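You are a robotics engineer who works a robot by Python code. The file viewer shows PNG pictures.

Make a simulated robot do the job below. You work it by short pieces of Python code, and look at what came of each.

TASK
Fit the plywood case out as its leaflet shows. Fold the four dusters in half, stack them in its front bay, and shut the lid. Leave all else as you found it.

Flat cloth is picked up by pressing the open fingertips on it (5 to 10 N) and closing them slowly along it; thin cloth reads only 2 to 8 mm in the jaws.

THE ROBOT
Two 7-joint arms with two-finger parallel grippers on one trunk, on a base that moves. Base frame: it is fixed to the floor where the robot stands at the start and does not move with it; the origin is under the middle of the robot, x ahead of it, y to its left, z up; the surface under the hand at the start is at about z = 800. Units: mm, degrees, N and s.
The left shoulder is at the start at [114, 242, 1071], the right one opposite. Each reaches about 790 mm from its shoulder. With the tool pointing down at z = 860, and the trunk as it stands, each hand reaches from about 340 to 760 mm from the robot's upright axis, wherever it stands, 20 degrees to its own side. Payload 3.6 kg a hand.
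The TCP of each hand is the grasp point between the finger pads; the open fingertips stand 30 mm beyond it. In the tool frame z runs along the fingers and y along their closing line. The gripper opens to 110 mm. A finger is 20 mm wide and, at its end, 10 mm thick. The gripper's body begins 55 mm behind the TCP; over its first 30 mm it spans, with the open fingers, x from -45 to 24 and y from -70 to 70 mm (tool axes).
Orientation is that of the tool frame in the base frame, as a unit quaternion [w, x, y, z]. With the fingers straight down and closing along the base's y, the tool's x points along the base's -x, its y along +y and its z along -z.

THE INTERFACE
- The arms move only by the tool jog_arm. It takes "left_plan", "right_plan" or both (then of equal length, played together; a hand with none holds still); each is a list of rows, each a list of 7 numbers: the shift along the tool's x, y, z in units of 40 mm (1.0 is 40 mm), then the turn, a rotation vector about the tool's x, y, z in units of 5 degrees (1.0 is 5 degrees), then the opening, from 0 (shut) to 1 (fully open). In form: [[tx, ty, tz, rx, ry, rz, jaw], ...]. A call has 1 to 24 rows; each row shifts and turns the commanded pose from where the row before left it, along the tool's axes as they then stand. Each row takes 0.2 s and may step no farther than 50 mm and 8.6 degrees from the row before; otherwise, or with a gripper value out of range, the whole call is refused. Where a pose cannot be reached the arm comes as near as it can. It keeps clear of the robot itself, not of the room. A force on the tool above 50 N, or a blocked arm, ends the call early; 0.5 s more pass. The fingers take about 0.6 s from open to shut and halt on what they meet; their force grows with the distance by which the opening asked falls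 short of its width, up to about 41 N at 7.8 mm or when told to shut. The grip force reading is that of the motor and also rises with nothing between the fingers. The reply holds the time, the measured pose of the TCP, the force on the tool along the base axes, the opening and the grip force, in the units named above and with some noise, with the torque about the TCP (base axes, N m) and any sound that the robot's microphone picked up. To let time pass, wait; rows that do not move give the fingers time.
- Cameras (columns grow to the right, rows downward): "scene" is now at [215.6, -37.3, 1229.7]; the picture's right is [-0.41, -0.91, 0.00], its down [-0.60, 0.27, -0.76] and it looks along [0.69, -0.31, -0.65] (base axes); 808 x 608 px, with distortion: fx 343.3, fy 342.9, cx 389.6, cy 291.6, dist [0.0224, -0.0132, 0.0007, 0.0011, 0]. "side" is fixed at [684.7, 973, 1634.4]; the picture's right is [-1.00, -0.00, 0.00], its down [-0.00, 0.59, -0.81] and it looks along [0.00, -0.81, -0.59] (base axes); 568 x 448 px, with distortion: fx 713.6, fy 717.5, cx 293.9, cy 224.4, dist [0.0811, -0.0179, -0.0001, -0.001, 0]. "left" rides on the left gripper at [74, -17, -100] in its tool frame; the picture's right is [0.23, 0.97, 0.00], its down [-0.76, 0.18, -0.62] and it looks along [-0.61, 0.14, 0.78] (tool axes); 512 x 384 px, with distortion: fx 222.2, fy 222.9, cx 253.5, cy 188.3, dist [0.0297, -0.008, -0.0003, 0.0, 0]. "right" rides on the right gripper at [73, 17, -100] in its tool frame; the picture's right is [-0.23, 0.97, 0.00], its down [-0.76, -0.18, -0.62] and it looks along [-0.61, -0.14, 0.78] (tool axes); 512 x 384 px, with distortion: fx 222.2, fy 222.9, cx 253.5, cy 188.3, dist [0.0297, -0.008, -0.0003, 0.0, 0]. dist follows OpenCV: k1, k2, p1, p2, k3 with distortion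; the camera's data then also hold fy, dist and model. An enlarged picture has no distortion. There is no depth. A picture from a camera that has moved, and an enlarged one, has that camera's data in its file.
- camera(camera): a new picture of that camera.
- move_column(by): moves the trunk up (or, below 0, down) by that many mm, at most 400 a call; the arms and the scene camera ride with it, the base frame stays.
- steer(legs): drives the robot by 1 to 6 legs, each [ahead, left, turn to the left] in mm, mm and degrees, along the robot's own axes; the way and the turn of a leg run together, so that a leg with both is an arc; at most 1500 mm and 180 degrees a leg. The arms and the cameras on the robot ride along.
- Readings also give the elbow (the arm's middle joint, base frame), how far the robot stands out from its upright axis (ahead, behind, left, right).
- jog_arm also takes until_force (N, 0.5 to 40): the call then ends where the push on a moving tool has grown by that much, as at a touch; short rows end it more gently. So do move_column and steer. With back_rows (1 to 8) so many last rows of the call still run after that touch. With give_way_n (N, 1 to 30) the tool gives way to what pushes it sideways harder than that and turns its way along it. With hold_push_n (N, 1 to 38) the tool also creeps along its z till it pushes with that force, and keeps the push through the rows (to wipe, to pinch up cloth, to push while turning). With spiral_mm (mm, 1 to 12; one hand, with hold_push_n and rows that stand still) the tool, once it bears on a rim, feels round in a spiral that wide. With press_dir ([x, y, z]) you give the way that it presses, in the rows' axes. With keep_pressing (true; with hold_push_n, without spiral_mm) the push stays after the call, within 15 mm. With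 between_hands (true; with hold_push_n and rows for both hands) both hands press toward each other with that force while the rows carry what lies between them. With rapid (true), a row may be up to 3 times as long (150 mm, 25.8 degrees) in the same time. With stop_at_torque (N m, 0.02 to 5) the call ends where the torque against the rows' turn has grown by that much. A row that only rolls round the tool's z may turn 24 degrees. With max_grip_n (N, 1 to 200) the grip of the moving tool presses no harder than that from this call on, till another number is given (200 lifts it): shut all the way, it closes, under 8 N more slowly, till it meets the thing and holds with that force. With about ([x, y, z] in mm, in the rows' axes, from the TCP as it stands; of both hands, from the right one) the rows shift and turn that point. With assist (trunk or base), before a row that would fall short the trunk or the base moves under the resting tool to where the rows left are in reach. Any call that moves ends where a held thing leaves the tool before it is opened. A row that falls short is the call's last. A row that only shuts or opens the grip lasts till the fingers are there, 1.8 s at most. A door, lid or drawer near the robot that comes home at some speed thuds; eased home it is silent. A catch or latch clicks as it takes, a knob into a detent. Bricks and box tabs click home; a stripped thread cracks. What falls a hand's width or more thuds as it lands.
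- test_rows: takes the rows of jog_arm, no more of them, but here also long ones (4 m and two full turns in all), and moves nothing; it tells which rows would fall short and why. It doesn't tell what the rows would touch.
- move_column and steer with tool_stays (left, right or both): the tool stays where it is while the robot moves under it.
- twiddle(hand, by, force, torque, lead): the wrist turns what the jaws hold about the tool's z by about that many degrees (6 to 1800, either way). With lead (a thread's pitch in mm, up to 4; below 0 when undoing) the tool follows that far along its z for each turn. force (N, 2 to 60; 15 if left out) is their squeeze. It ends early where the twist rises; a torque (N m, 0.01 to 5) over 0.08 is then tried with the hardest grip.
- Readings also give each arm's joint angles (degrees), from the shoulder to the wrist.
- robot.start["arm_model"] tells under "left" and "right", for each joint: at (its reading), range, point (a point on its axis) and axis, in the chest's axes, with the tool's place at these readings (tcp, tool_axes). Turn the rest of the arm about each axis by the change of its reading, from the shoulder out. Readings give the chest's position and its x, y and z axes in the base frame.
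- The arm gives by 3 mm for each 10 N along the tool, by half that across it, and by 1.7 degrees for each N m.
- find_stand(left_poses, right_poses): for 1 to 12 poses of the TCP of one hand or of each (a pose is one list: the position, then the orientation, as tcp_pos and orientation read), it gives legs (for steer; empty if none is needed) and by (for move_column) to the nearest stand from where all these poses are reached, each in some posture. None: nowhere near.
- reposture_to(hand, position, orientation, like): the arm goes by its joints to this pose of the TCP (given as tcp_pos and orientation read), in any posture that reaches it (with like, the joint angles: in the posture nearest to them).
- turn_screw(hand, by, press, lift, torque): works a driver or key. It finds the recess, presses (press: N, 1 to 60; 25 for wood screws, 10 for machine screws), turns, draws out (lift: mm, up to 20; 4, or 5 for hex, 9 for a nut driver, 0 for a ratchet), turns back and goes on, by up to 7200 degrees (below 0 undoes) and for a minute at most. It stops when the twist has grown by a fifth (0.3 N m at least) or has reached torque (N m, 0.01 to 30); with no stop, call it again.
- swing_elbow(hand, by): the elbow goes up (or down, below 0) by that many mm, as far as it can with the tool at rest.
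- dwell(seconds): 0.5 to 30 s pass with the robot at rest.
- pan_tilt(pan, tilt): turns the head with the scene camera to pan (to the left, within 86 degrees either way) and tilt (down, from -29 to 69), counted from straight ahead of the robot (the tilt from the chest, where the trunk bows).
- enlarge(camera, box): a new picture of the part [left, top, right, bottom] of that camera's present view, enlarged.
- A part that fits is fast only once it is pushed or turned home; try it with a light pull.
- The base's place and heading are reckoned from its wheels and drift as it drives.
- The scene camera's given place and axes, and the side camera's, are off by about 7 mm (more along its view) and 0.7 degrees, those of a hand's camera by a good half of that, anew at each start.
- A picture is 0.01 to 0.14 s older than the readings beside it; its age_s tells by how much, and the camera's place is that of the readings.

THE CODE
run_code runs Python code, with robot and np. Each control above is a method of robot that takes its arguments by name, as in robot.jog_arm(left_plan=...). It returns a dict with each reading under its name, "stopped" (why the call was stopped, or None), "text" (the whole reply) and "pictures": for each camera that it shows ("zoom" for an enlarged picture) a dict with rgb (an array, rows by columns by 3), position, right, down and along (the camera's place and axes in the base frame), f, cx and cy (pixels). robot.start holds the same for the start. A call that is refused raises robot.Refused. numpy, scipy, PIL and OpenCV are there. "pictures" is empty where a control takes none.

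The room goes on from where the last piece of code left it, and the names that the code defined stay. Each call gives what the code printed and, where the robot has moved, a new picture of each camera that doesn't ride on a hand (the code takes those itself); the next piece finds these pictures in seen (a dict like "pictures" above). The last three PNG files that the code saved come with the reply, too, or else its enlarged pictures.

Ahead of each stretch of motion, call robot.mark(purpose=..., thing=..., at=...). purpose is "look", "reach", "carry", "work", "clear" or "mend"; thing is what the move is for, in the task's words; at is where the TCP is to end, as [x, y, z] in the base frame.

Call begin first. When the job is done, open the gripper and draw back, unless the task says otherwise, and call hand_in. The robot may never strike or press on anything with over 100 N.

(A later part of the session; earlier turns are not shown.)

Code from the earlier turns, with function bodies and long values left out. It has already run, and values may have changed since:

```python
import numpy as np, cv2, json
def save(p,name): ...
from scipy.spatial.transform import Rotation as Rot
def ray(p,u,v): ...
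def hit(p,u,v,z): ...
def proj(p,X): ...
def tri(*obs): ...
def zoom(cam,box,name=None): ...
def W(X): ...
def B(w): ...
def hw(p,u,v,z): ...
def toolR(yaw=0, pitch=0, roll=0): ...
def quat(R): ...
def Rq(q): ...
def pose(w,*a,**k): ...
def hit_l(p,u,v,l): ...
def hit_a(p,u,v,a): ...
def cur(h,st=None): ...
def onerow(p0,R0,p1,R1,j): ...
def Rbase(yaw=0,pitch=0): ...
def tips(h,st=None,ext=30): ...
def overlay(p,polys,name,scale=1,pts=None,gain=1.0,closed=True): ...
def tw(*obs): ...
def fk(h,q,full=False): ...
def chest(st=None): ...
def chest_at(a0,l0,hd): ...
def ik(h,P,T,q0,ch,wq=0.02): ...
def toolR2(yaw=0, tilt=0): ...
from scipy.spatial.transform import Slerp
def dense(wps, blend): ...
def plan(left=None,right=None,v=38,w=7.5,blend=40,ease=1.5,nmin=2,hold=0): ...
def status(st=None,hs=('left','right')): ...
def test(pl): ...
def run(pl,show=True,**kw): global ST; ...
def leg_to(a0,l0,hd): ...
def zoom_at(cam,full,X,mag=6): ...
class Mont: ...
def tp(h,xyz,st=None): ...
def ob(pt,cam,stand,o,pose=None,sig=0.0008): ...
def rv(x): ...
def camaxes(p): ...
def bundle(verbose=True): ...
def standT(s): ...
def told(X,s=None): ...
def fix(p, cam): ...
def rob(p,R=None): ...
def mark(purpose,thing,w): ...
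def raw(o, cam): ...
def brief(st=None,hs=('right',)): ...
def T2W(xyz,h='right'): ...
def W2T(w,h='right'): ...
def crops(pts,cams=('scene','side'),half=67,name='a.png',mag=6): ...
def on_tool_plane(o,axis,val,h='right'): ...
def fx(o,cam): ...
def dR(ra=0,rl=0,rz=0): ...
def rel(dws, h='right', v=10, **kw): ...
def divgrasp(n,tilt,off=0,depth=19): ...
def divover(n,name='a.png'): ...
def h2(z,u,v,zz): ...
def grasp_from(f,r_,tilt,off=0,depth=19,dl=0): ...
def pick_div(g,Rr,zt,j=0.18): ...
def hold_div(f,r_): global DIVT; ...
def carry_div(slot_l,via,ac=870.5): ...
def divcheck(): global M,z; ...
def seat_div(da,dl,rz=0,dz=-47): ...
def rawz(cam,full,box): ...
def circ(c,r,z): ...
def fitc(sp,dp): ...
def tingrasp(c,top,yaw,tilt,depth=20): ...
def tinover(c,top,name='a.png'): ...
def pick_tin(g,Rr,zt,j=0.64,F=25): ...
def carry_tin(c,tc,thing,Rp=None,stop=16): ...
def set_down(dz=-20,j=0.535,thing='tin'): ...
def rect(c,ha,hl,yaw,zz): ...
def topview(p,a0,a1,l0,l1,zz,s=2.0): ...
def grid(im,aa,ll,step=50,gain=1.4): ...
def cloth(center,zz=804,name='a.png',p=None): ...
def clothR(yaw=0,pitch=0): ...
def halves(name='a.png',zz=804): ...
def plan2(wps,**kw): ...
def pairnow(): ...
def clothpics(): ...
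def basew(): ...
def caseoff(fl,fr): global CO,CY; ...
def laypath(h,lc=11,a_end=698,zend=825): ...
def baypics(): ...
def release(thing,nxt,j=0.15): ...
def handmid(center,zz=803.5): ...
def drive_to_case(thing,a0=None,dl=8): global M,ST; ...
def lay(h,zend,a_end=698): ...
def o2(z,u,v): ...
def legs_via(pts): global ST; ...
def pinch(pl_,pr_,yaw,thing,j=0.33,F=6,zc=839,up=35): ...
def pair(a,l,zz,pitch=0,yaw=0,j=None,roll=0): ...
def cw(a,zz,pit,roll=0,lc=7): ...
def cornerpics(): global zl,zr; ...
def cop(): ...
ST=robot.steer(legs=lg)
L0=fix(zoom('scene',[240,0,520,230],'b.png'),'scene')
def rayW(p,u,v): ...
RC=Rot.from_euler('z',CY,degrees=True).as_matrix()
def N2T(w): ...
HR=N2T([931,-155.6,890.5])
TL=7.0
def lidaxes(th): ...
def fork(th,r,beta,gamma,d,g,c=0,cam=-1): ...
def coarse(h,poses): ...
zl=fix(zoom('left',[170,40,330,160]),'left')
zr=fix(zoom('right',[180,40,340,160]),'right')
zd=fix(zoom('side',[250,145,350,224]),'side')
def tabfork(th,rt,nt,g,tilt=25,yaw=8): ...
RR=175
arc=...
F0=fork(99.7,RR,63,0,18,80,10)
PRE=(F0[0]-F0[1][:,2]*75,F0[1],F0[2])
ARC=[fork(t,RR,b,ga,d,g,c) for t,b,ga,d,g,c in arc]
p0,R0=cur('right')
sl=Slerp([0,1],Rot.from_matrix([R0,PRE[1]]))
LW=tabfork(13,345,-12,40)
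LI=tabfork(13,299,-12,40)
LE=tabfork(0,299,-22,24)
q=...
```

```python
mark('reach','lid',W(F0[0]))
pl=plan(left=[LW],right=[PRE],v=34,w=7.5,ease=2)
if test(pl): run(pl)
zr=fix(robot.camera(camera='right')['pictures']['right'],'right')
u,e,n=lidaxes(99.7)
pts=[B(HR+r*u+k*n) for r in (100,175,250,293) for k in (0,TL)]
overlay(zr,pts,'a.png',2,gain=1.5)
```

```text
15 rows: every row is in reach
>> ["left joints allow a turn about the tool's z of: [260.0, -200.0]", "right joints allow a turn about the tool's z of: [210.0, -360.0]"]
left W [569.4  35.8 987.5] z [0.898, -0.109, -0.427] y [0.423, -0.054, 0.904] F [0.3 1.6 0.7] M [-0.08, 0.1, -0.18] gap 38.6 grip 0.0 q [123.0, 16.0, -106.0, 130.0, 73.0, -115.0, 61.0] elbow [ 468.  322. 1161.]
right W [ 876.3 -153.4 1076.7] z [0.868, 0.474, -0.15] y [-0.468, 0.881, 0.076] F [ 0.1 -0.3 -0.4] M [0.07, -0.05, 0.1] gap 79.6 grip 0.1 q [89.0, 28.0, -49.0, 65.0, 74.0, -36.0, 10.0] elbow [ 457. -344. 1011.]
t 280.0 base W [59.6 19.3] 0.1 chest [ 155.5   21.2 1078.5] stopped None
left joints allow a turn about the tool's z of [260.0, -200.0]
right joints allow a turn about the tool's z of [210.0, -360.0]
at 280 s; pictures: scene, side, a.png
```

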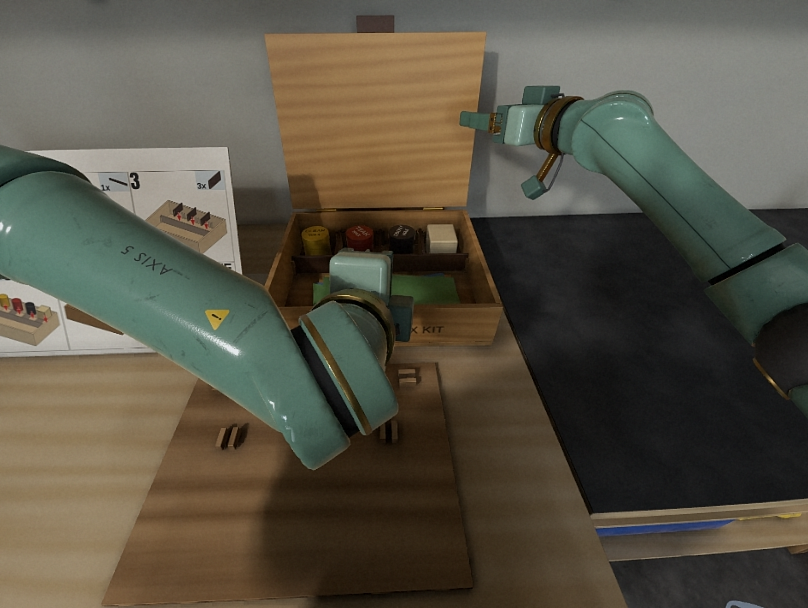

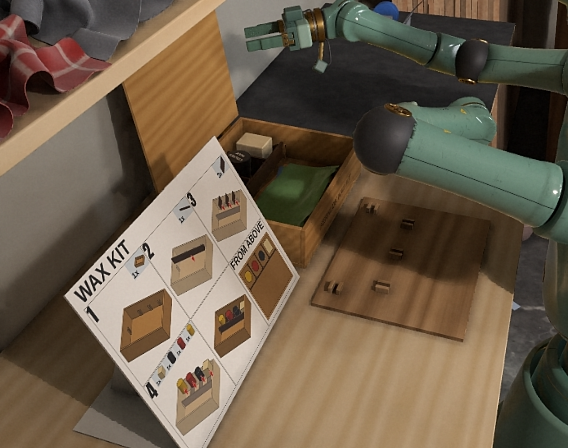

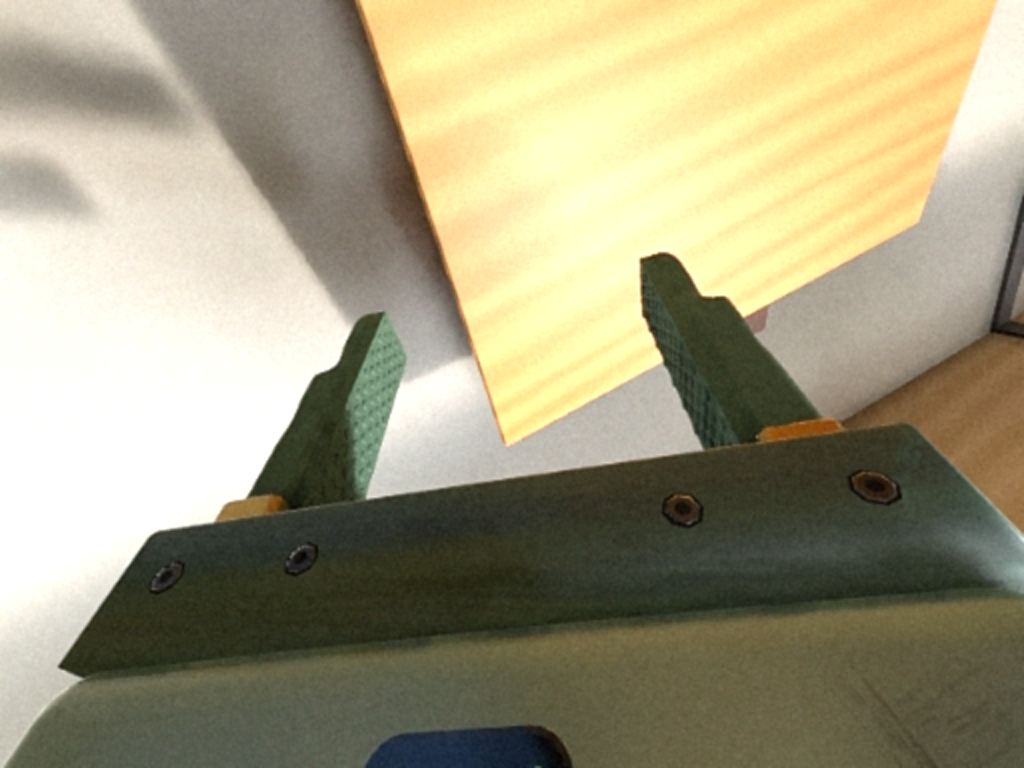

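```python
print('top right',tw((L0,686,85),o2(zr,509,446)),'model',(HR+293*u).round(1))
print('top left',tw((L0,97,89),o2(zr,920,221)),'model',(HR+293*u+358*e).round(1))
print(np.round(proj(zr,np.array(pts))*2+.5))
overlay(zr,[np.array([B(HR+r*u+k*n+s*e) for r,k,s in ((60,0,0),(293,0,0),(293,0,358),(60,0,358))]),np.array([B(HR+r*u+TL*n) for r in (60,175,293)])],'a.png',2,gain=1.0)
zt=fix(zoom('right',[340,120,420,180],'b.png'),'right')
```

```text
top right (array([ 980.9, -139.5, 1177.6]), [0.5, 0.5]) model [ 978.8 -138.8 1179.3]
top left (array([ 974.4,  219.3, 1177.4]), [0.4, 0.4]) model [ 972.8  219.1 1179.3]
[[379.  44.]
 [374.  46.]
 [451. 264.]
 [445. 259.]
 [494. 395.]
 [489. 389.]
 [512. 450.]
 [507. 443.]]
at 280 s; pictures: a.png, b.png
```

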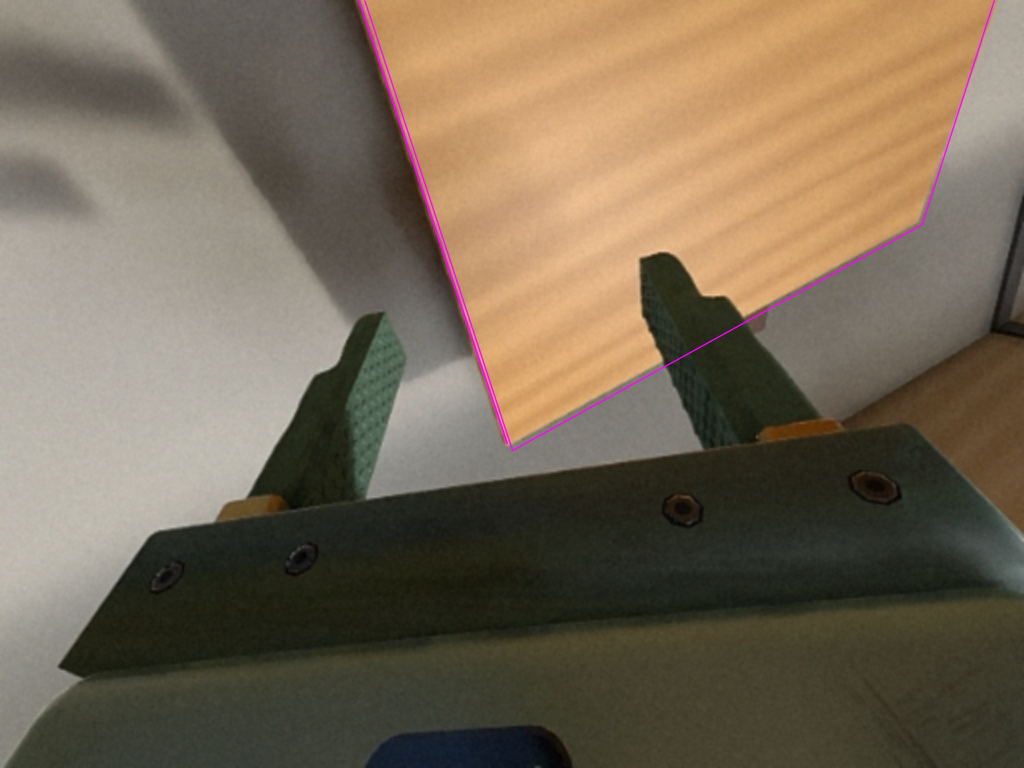

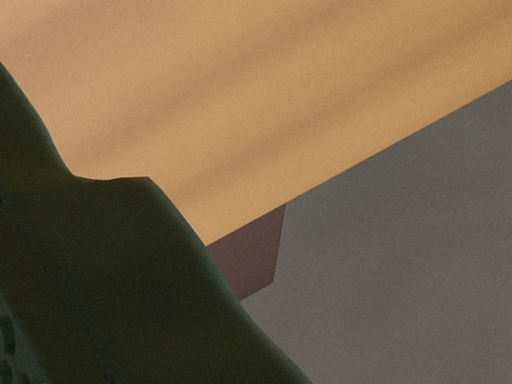

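```python
HR=HR+np.array([0.5,-0.5,-0.5])
F0=fork(100,RR,63,0,18,80,8)
arc=[(100,63,0,18,70,0),(95,59,1,19,58,0),(88,53,3,20,49,0),(75,42,7,21,37,0),(60,30,12,22,29,0),(45,18,16,23,24,0),(30,8,20,24,22,0),(17,0,22,24,22,0)]
ARC=[fork(t,RR,b,ga,d,g,c) for t,b,ga,d,g,c in arc]
pl=plan(right=[F0],v=22,ease=1.5)
if test(pl): run(pl)
if not ST['stopped']:
    mark('work','lid',W(ARC[-1][0]))
    pl=plan(right=ARC[:3]+[fork(82,RR,48,5,20.5,43,0)],v=5,w=2,blend=4,ease=1,hold=0)
    if test(pl): run(pl,until_force=7)
zr=fix(robot.camera(camera='right')['pictures']['right'],'right')
overlay(zr,[],'a.png',2,gain=1.0)
```

```text
5 rows: every row is in reach
>> ["right joints allow a turn about the tool's z of: [220.0, -140.0]"]
right W [ 941.4 -116.6 1065.6] z [0.872, 0.465, -0.155] y [-0.458, 0.885, 0.08] F [ 0.1 -0.4 -0.5] M [0.08, -0.07, 0.09] gap 79.6 grip 0.1 q [100.0, 5.0, -40.0, 21.0, 96.0, -32.0, -33.0] elbow [ 488. -229. 1066.]
t 281.3 base W [59.6 19.3] 0.1 chest [ 155.5   21.2 1078.4] stopped None
right joints allow a turn about the tool's z of [220.0, -140.0]
14 rows: every row is in reach
>> ["right joints allow a turn about the tool's z of: [250.0, -110.0]"]
right W [ 891.8 -131.4 1061.4] z [0.732, 0.679, 0.046] y [-0.667, 0.729, -0.155] F [ 0.5 -0.1 -0.3] M [0.06, -0.04, 0.16] gap 44.1 grip 0.2 q [84.0, 14.0, -26.0, 44.0, 112.0, -44.0, -61.0] elbow [ 471. -282.  989.]
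t 284.6 base W [59.6 19.3] 0.1 chest [ 155.4   21.1 1078.5] stopped None
right joints allow a turn about the tool's z of [250.0, -110.0]
at 285 s; pictures: scene, side, a.png
```

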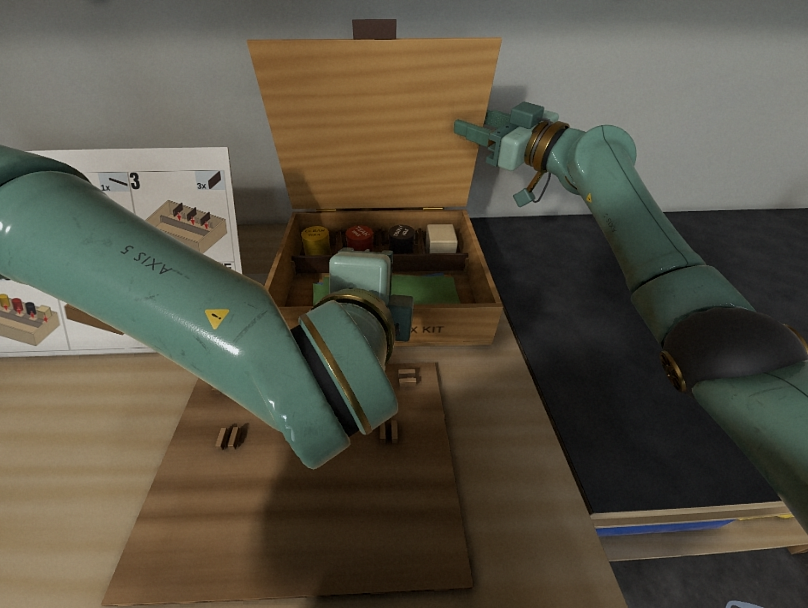

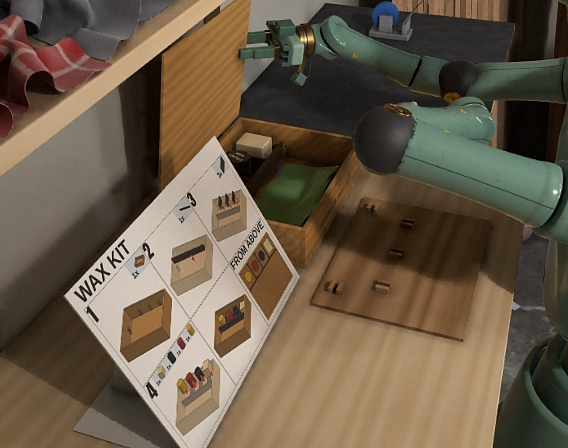

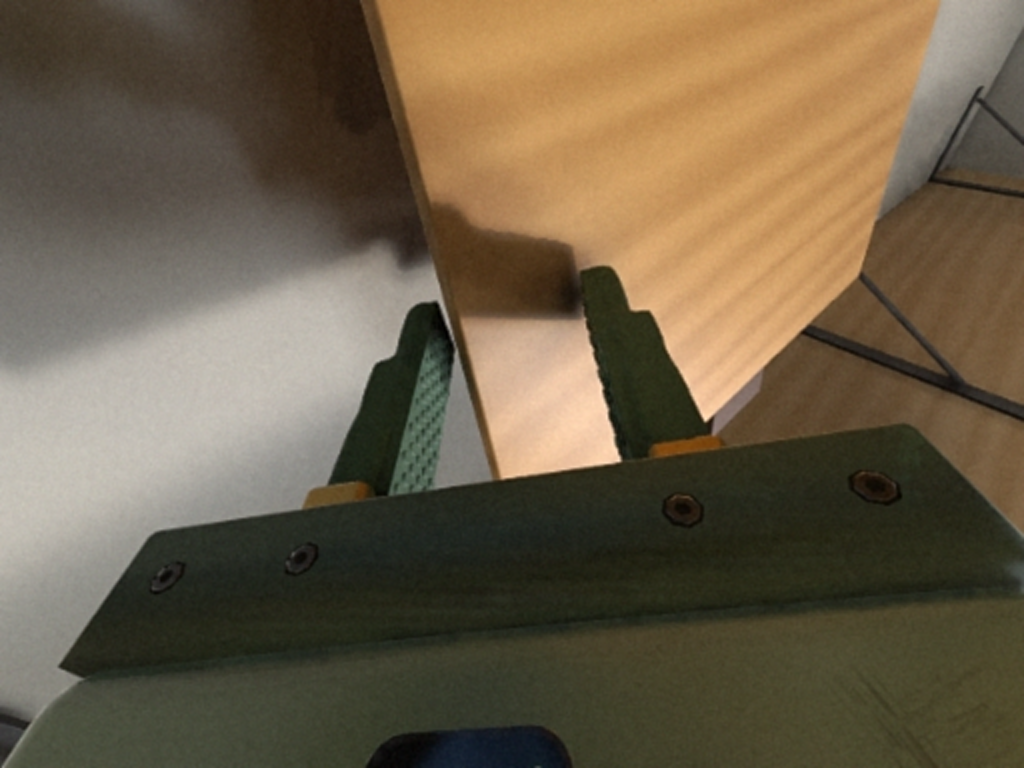

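```python
pl=plan(right=ARC[3:],v=13,w=4.5,blend=15,ease=2,hold=2)
if test(pl): run(pl)
zr=fix(robot.camera(camera='right')['pictures']['right'],'right'); zl=fix(robot.camera(camera='left')['pictures']['left'],'left')
overlay(zr,[],'a.png',2,gain=1.0); overlay(zl,[],'b.png',2,gain=1.3)
```

```text
21 rows: every row is in reach
>> ['left_mean force: [1.07, 1.36, 0.62]', 'right_mean force: [0.51, -0.09, -3.16]', "right joints allow a turn about the tool's z of: [310.0, -60.0]"]
right W [ 759.3 -148.4  936.5] z [0.344, 0.933, -0.108] y [-0.287, -0.005, -0.958] F [ 0.3  0.3 -3.1] M [0.05, -0.02, 0.16] gap 21.8 grip 1.3 q [62.0, 21.0, -13.0, 63.0, 126.0, -84.0, -119.0] elbow [ 411. -324.  896.]
t 289.1 base W [59.6 19.3] 0.1 chest [ 155.6   21.1 1079.4] stopped None
left_mean force [1.07, 1.36, 0.62]
right_mean force [0.51, -0.09, -3.16]
right joints allow a turn about the tool's z of [310.0, -60.0]
at 289 s; pictures: scene, side, a.png, b.png
```

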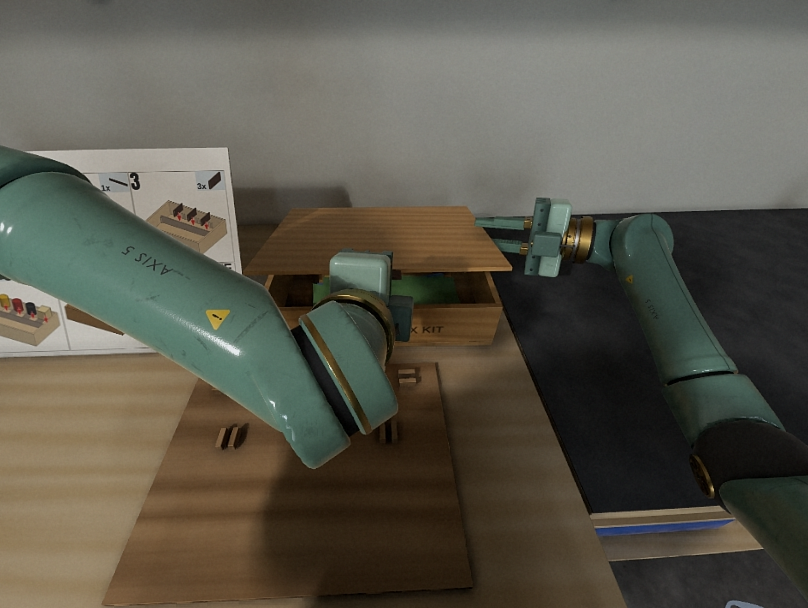

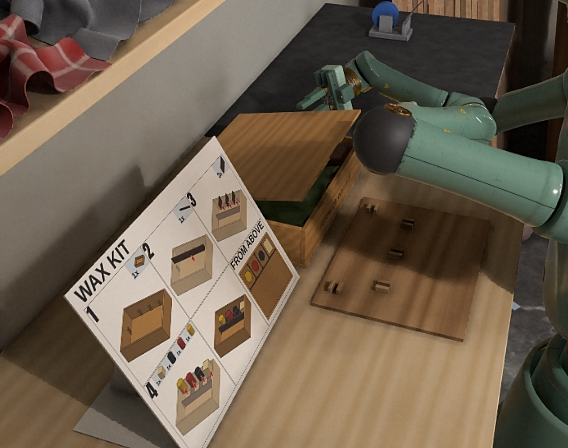

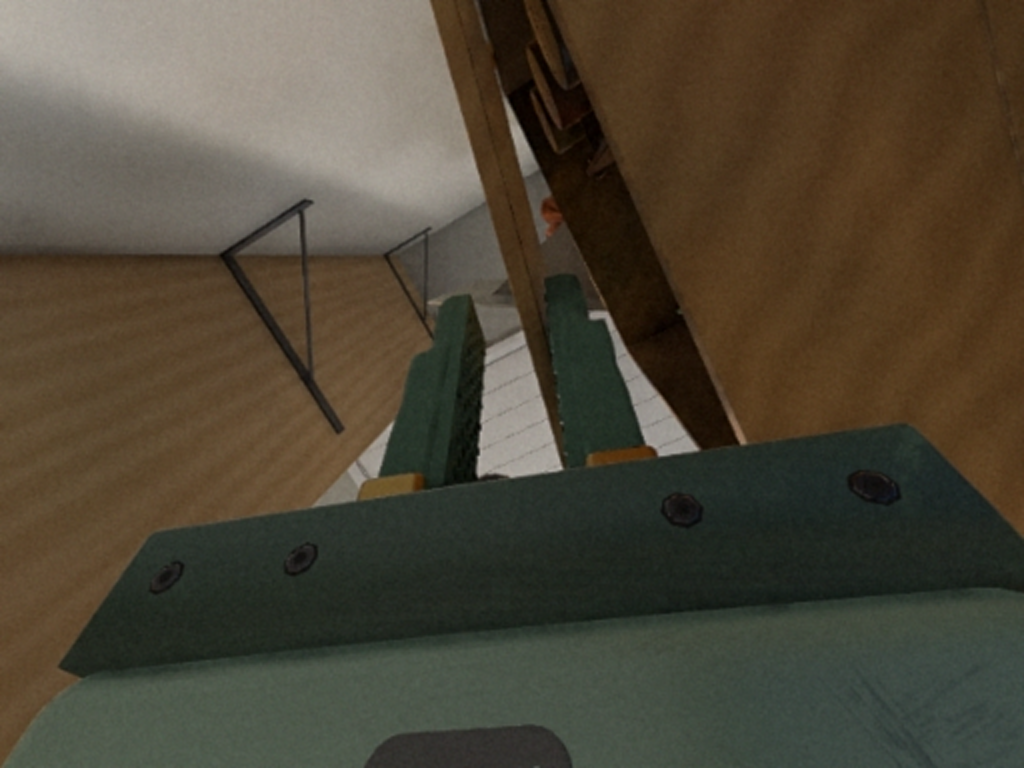

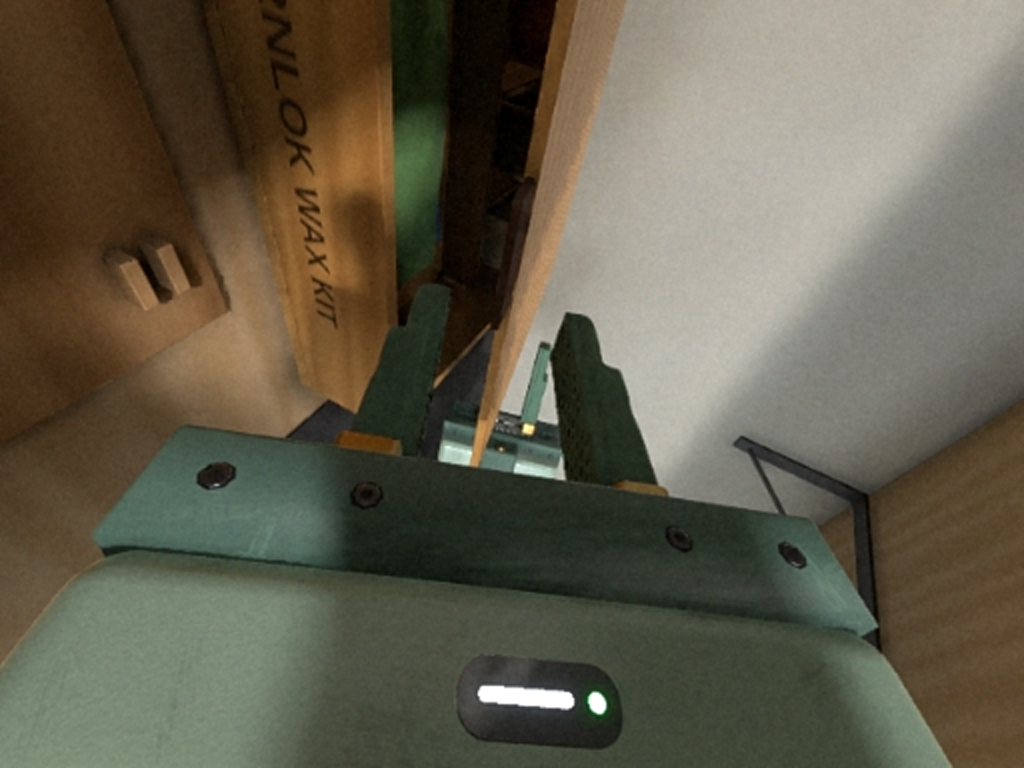

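```python
zs=fix(zoom('scene',[370,200,530,320],'a.png'),'scene')
zl=fix(zoom('left',[200,70,340,175]),'left'); overlay(zl,[],'b.png',2,gain=2.2)
zd=fix(zoom('side',[280,90,380,169],'c.png'),'side')
```

```text
at 289 s; pictures: a.png, b.png, c.png
```

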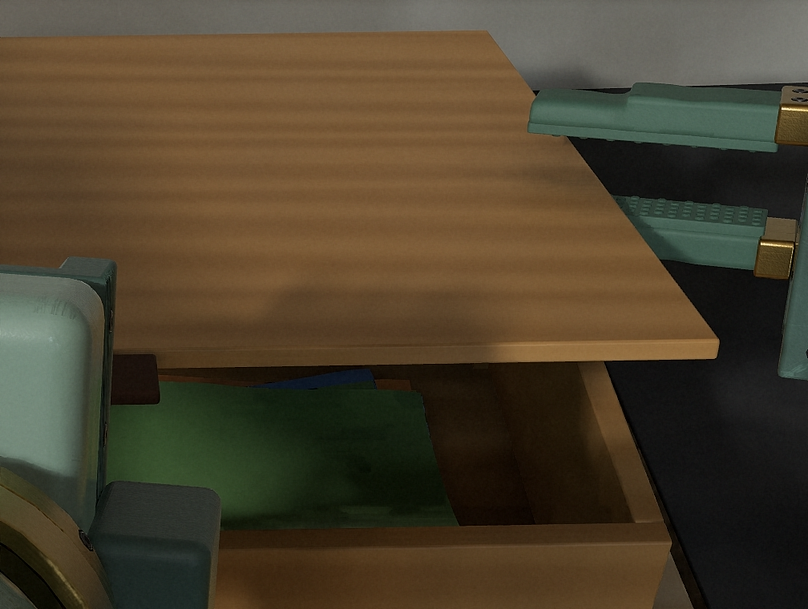

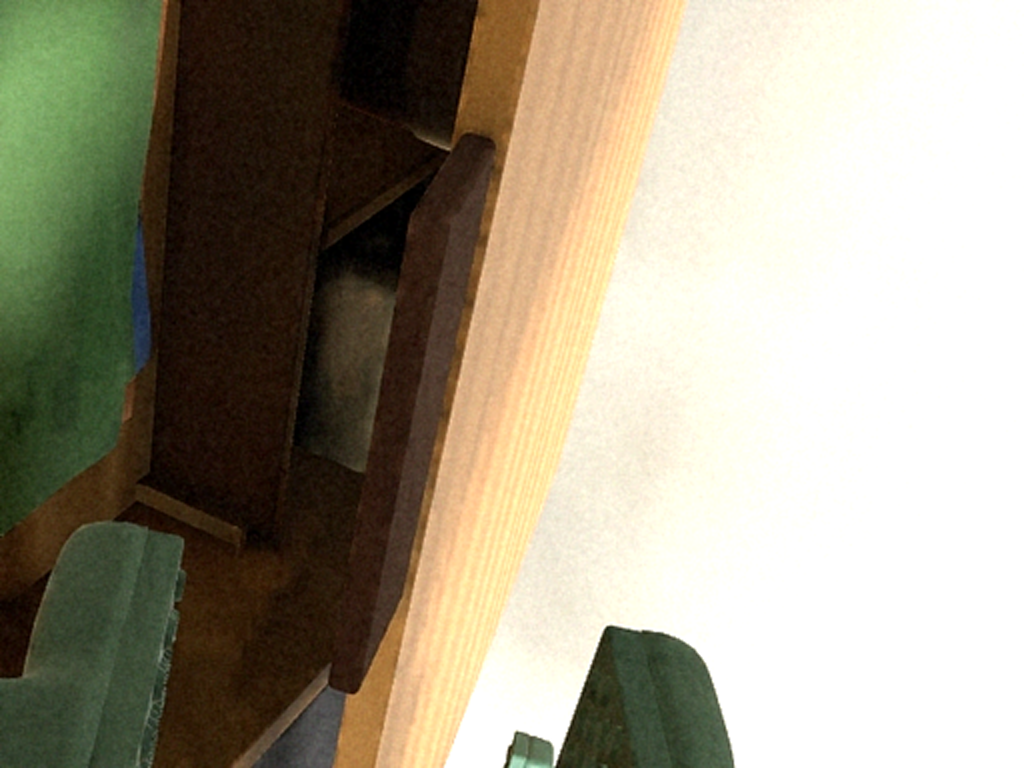

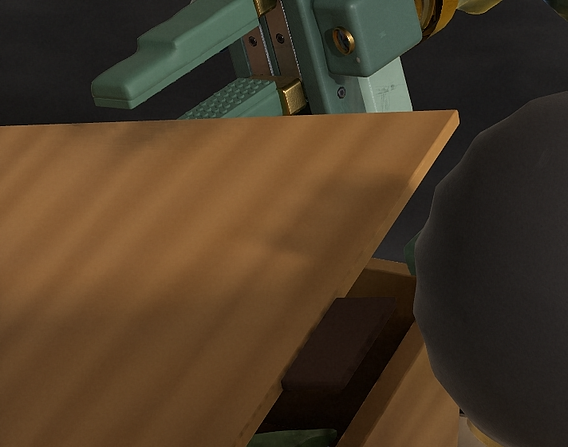

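```python
def lidc(w,th):
    u,e,n=lidaxes(th); d=np.array(w)-HR; return np.round([d@u,d@e,d@n],1)
fr=hit_l(zs,718,358,-144.8); o_,d_=rayW(zs,718,358); fr=o_+d_*(-144.8-o_[1])/d_[1]; print('lid front right lower',fr)
d=fr-HR; TH0=np.degrees(np.arctan2(d[2],-(RC.T@d)[0])); print(TH0,lidc(fr,TH0))
o_,d_=rayW(zs,718,339); ft=o_+d_*(-144.8-o_[1])/d_[1]; print('upper',lidc(ft,TH0))
for nme,a_,b_ in (('tab right outer bottom',(zs,159,403),o2(zl,329,686)),('tab right outer top',(zs,159,393),o2(zl,359,692)),('tab right root top',(zs,156,355),o2(zl,403,598))):
    X,er=tw(a_,b_); print(nme,X,er,lidc(X,TH0))
for nme,uv in (('left outer bottom',(411,214)),('left outer top',(447,218)),('left root top',(494,142)),('left root bottom',(462,134))):
    o_,d_=rayW(*o2(zl,*uv)); u,e,n=lidaxes(TH0); s=(209-(o_-HR)@e)/(d_@e); print(nme,lidc(o_+d_*s,TH0))
print('left lower tip',lidc(T2W([0,-19.3,30],'left'),TH0),lidc(T2W([0,19.3,30],'left'),TH0))
```

```text
lid front right lower [ 643.  -144.8  953.2]
12.411085260019135 [293.9   0.2  -0. ]
upper [291.5   0.1   4.4]
tab right outer bottom [619.3   4.2 959.5] [0.9, 0.9] [315.9 149.5   1.6]
tab right outer top [619.8   4.4 962.8] [1.3, 1.3] [316.1 149.7   5. ]
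tab right root top [640.2   4.6 958.7] [1.3, 1.3] [295.3 149.6   5.3]
left outer bottom [317.5 209.    2.5]
left outer top [316.2 209.    5.7]
left root top [295.9 209.    6.1]
left root bottom [296.  209.    2.7]
left lower tip [345.1 179.4  -7.2] [336.6 177.1  30.4]
at 289 s; pictures: none, as the robot has not moved
```

```python
LI=tabfork(TH0,300,-2,26)
mark('reach','lid',W(LI[0]))
pl=plan(left=[tabfork(TH0,305,-7,32),LI],v=11,blend=4,ease=1.5,hold=2)
if test(pl): run(pl,show=False)
status()
zl=fix(zoom('left',[200,70,340,175]),'left'); overlay(zl,[],'b.png',2,gain=2.2)
```

```text
8 rows: every row is in reach
>> ['left_mean force: [0.93, 1.34, 0.73]', 'right_mean force: [0.18, -0.25, -2.95]', "left joints allow a turn about the tool's z of: [260.0, -210.0]"]
left W [612.   36.5 976.9] z [0.902, -0.115, -0.416] y [0.413, -0.05, 0.91] F [0.5 1.5 0.8] M [-0.08, 0.12, -0.17] gap 25.7 grip 0.1 q [120.0, 18.0, -107.0, 123.0, 63.0, -106.0, 52.0] elbow [ 470.  333. 1142.]
right W [ 759.2 -148.4  936.4] z [0.345, 0.932, -0.109] y [-0.288, -0.005, -0.958] F [ 0.1 -0.2 -3.1] M [0.06, -0.03, 0.16] gap 21.8 grip 1.7 q [62.0, 21.0, -14.0, 63.0, 126.0, -84.0, -119.0] elbow [ 410. -324.  896.]
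t 290.8 base W [59.6 19.3] 0.1 chest [ 155.6   21.  1079.4] stopped None
left_mean force [0.93, 1.34, 0.73]
right_mean force [0.18, -0.25, -2.95]
left joints allow a turn about the tool's z of [260.0, -210.0]
at 291 s; pictures: scene, side, b.png
```

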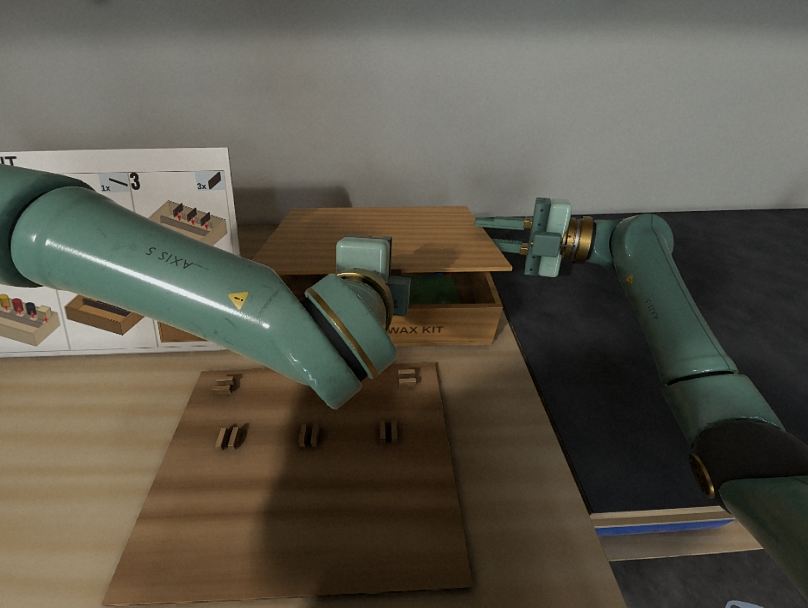

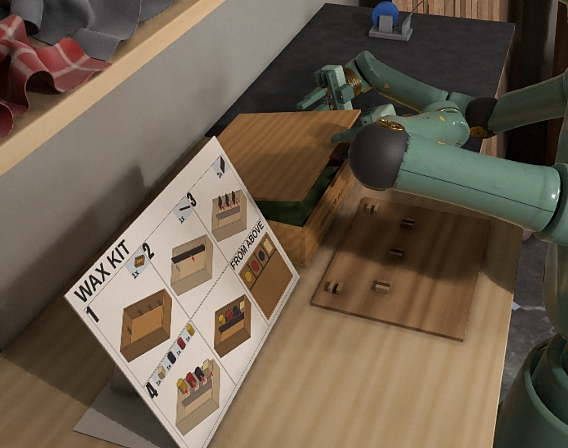

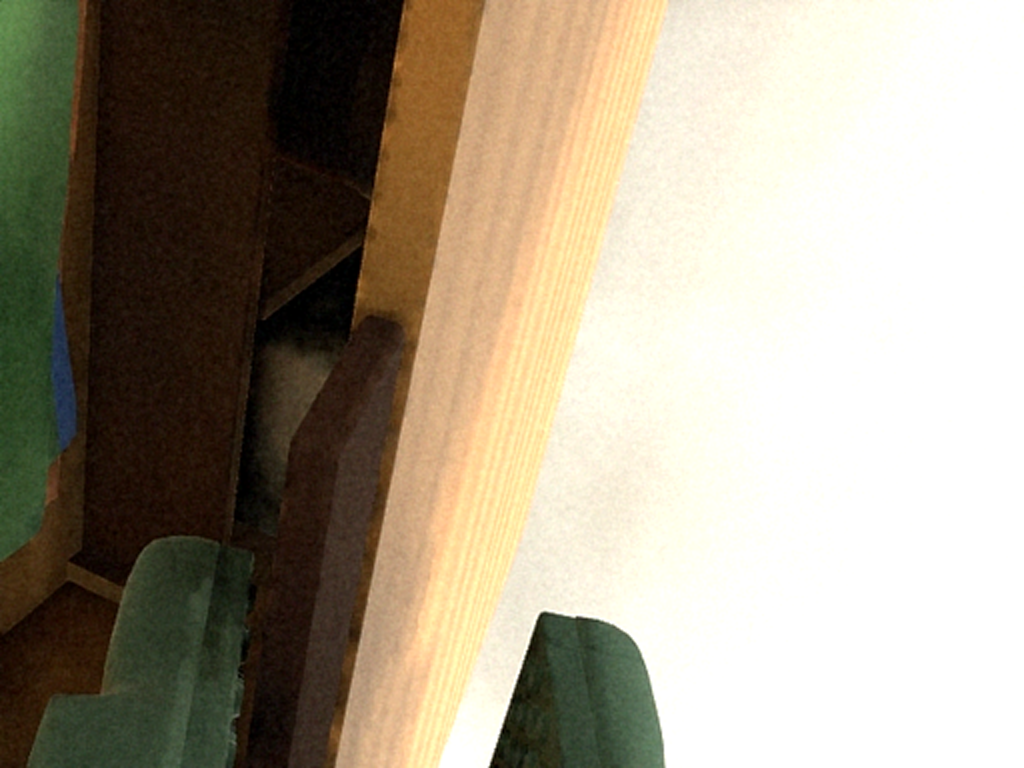

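```python
for nme,uv in (('left outer bottom',(291,440)),('left outer top',(337,455)),('left root top',(404,326))):
    o_,d_=rayW(*o2(zl,*uv)); u,e,n=lidaxes(TH0); s=(209-(o_-HR)@e)/(d_@e); print(nme,lidc(o_+d_*s,TH0))
o_,d_=rayW(*o2(zl,254,551)); s=(189-(o_-HR)@e)/(d_@e); print('finger tip corner',lidc(o_+d_*s,TH0))
print(lidc(T2W([0,-12.9,30],'left'),TH0))
p,R=cur('right')
OUT=(p-R[:,2]*75+B([-20,0,22]),R,0.32)
mark('clear','lid',W(OUT[0]))
run({'right_plan':[[0,0,0,0,0,0,0.26],[0,0,0,0,0,0,0.32],[0,0,0,0,0,0,0.32]]},show=False); status()
```

```text
left outer bottom [316.6 209.    2.4]
left outer top [316.9 209.    6. ]
left root top [295.1 209.    6.1]
finger tip corner [303.8 189.   -2.2]
[299.8 178.8  -1.8]
>> ['left_mean force: [0.73, 1.45, -0.66]', 'right_mean force: [0.22, -0.6, -1.17]', "right joints allow a turn about the tool's z of: [310.0, -60.0]"]
left W [611.6  36.5 976.7] z [0.901, -0.115, -0.418] y [0.415, -0.052, 0.909] F [ 0.   1.6 -1.1] M [-0.09, 0.14, -0.18] gap 26.1 grip 0.7 q [120.0, 18.0, -107.0, 123.0, 63.0, -106.0, 52.0] elbow [ 470.  333. 1142.]
right W [ 759.7 -148.6  937.6] z [0.344, 0.933, -0.106] y [-0.29, -0.002, -0.957] F [ 0.4 -0.6 -0.7] M [0.12, -0.04, 0.14] gap 35.1 grip 0.0 q [62.0, 21.0, -14.0, 63.0, 126.0, -84.0, -119.0] elbow [ 411. -325.  896.]
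t 292.0 base W [59.6 19.3] 0.1 chest [ 155.5   21.1 1079.4] stopped None
left_mean force [0.73, 1.45, -0.66]
right_mean force [0.22, -0.6, -1.17]
right joints allow a turn about the tool's z of [310.0, -60.0]
at 292 s; pictures: scene, side
```

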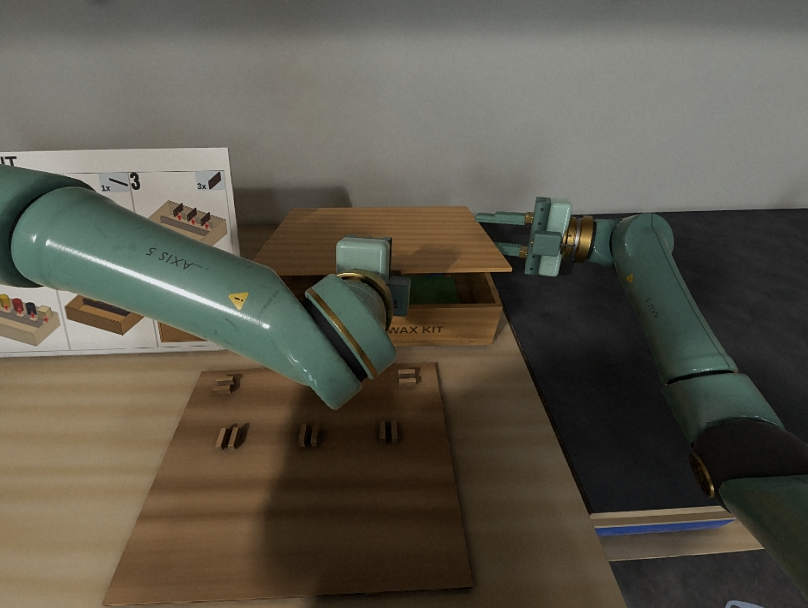

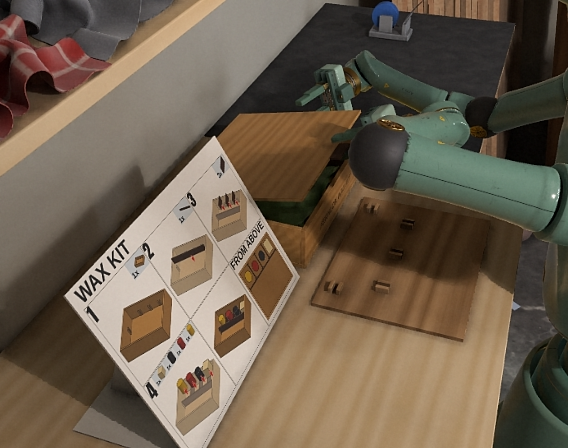

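```python
p,R=cur('right')
w1=(p-R[:,2]*48,R,0.32); w2=(p-R[:,2]*85+B([-25,0,45]),R,1.0)
q=np.array(ST['right_joint angles'])
for P,T,j in (w1,w2):
    q,e_,el=ik('right',P,T,q,chest()); print(W(P).round(),q.round(),round(e_,1),el.round())
mark('clear','lid',W(w2[0]))
pl=plan(right=[w1,w2],v=24,blend=10,ease=1.5)
if test(pl): run(pl)
if not ST['stopped']:
    path=[tabfork(9,299,-3.5,26),tabfork(5,298.5,-5,26),tabfork(2,298.5,-6,26),tabfork(0,298.5,-7,26),tabfork(0,298.5,-12,26)]
    mark('work','lid',W(path[-1][0]))
    pl=plan(left=path,v=7,blend=3,ease=3,hold=2)
    if test(pl): run(pl,until_force=8)
zl=fix(zoom('left',[180,50,360,185]),'left'); overlay(zl,[],'b.png',2,gain=2.0)
```

```text
[ 743. -193.  943.] [  60.   26.  -11.   65.  131.  -88. -117.] 0.0 [ 397. -352.  896.]
[ 705. -228.  992.] [  57.   34.   -9.   78.  136.  -88. -108.] 0.0 [ 373. -392.  902.]
7 rows: every row is in reach
>> ["right joints allow a turn about the tool's z of: [300.0, -100.0]"]
right W [ 705.1 -227.5  991.5] z [0.344, 0.932, -0.113] y [-0.294, -0.008, -0.956] F [ 0.4 -0.3 -0.5] M [0.1, -0.01, 0.11] gap 110.0 grip 0.0 q [58.0, 35.0, -10.0, 78.0, 136.0, -88.0, -108.0] elbow [ 371. -395.  904.]
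t 293.8 base W [59.6 19.3] 0.1 chest [ 155.4   21.  1079.3] stopped None
right joints allow a turn about the tool's z of [300.0, -100.0]
16 rows: every row is in reach
>> ['left_mean force: [1.0, 1.33, 0.76]', 'right_mean force: [0.45, -0.43, -0.46]', "left joints allow a turn about the tool's z of: [260.0, -210.0]"]
left W [607.1  36.8 903.2] z [0.899, -0.112, -0.424] y [0.421, -0.051, 0.906] F [0.3 1.5 0.7] M [-0.07, 0.1, -0.17] gap 25.7 grip 0.0 q [112.0, 15.0, -115.0, 121.0, 54.0, -106.0, 58.0] elbow [ 479.  320. 1099.]
t 297.8 base W [59.6 19.3] 0.1 chest [ 154.8   21.2 1080.1] stopped None
left_mean force [1.0, 1.33, 0.76]
right_mean force [0.45, -0.43, -0.46]
left joints allow a turn about the tool's z of [260.0, -210.0]
at 298 s; pictures: scene, side, b.png
```

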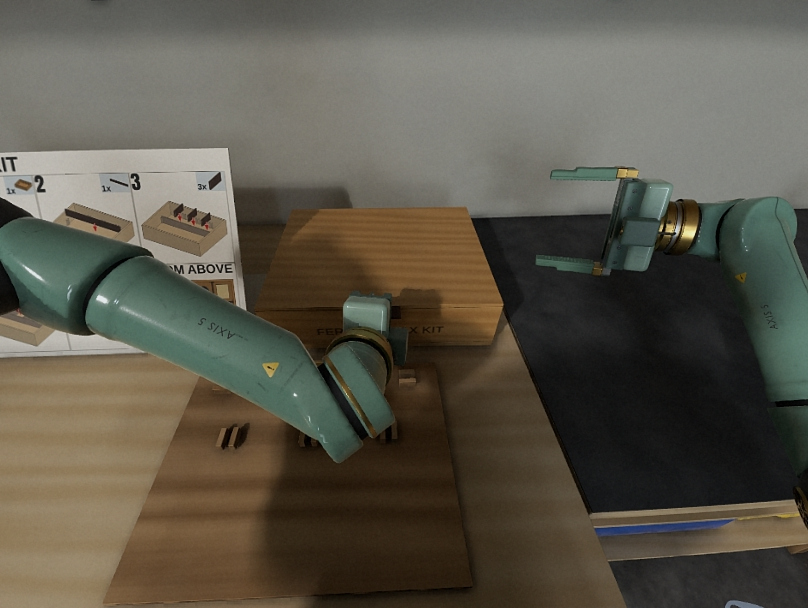

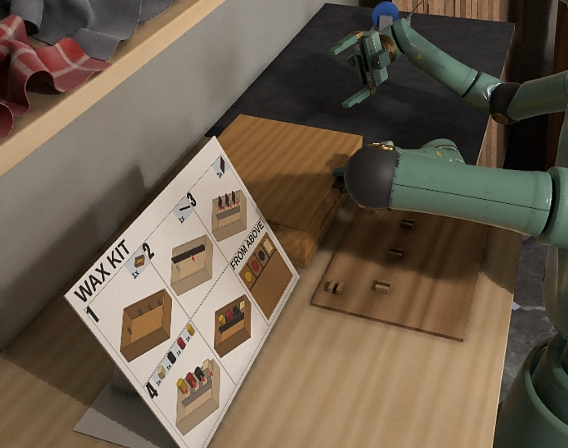

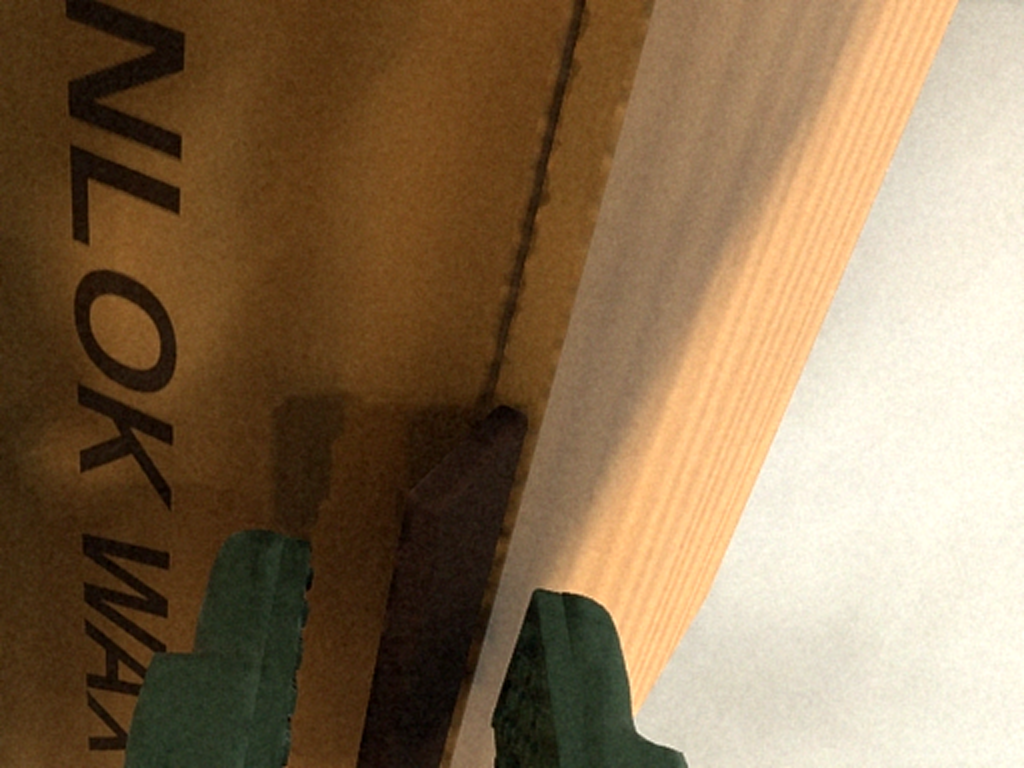

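```python
zs=fix(zoom('scene',[400,255,535,356],'a.png'),'scene')
zr=fix(robot.camera(camera='right')['pictures']['right'],'right'); overlay(zr,[],'b.png',2,gain=1.5)
zd=fix(zoom('side',[260,195,355,270]),'side'); overlay(zd,[],'c.png',1.5,gain=1.5)
```

```text
at 298 s; pictures: a.png, b.png, c.png
```

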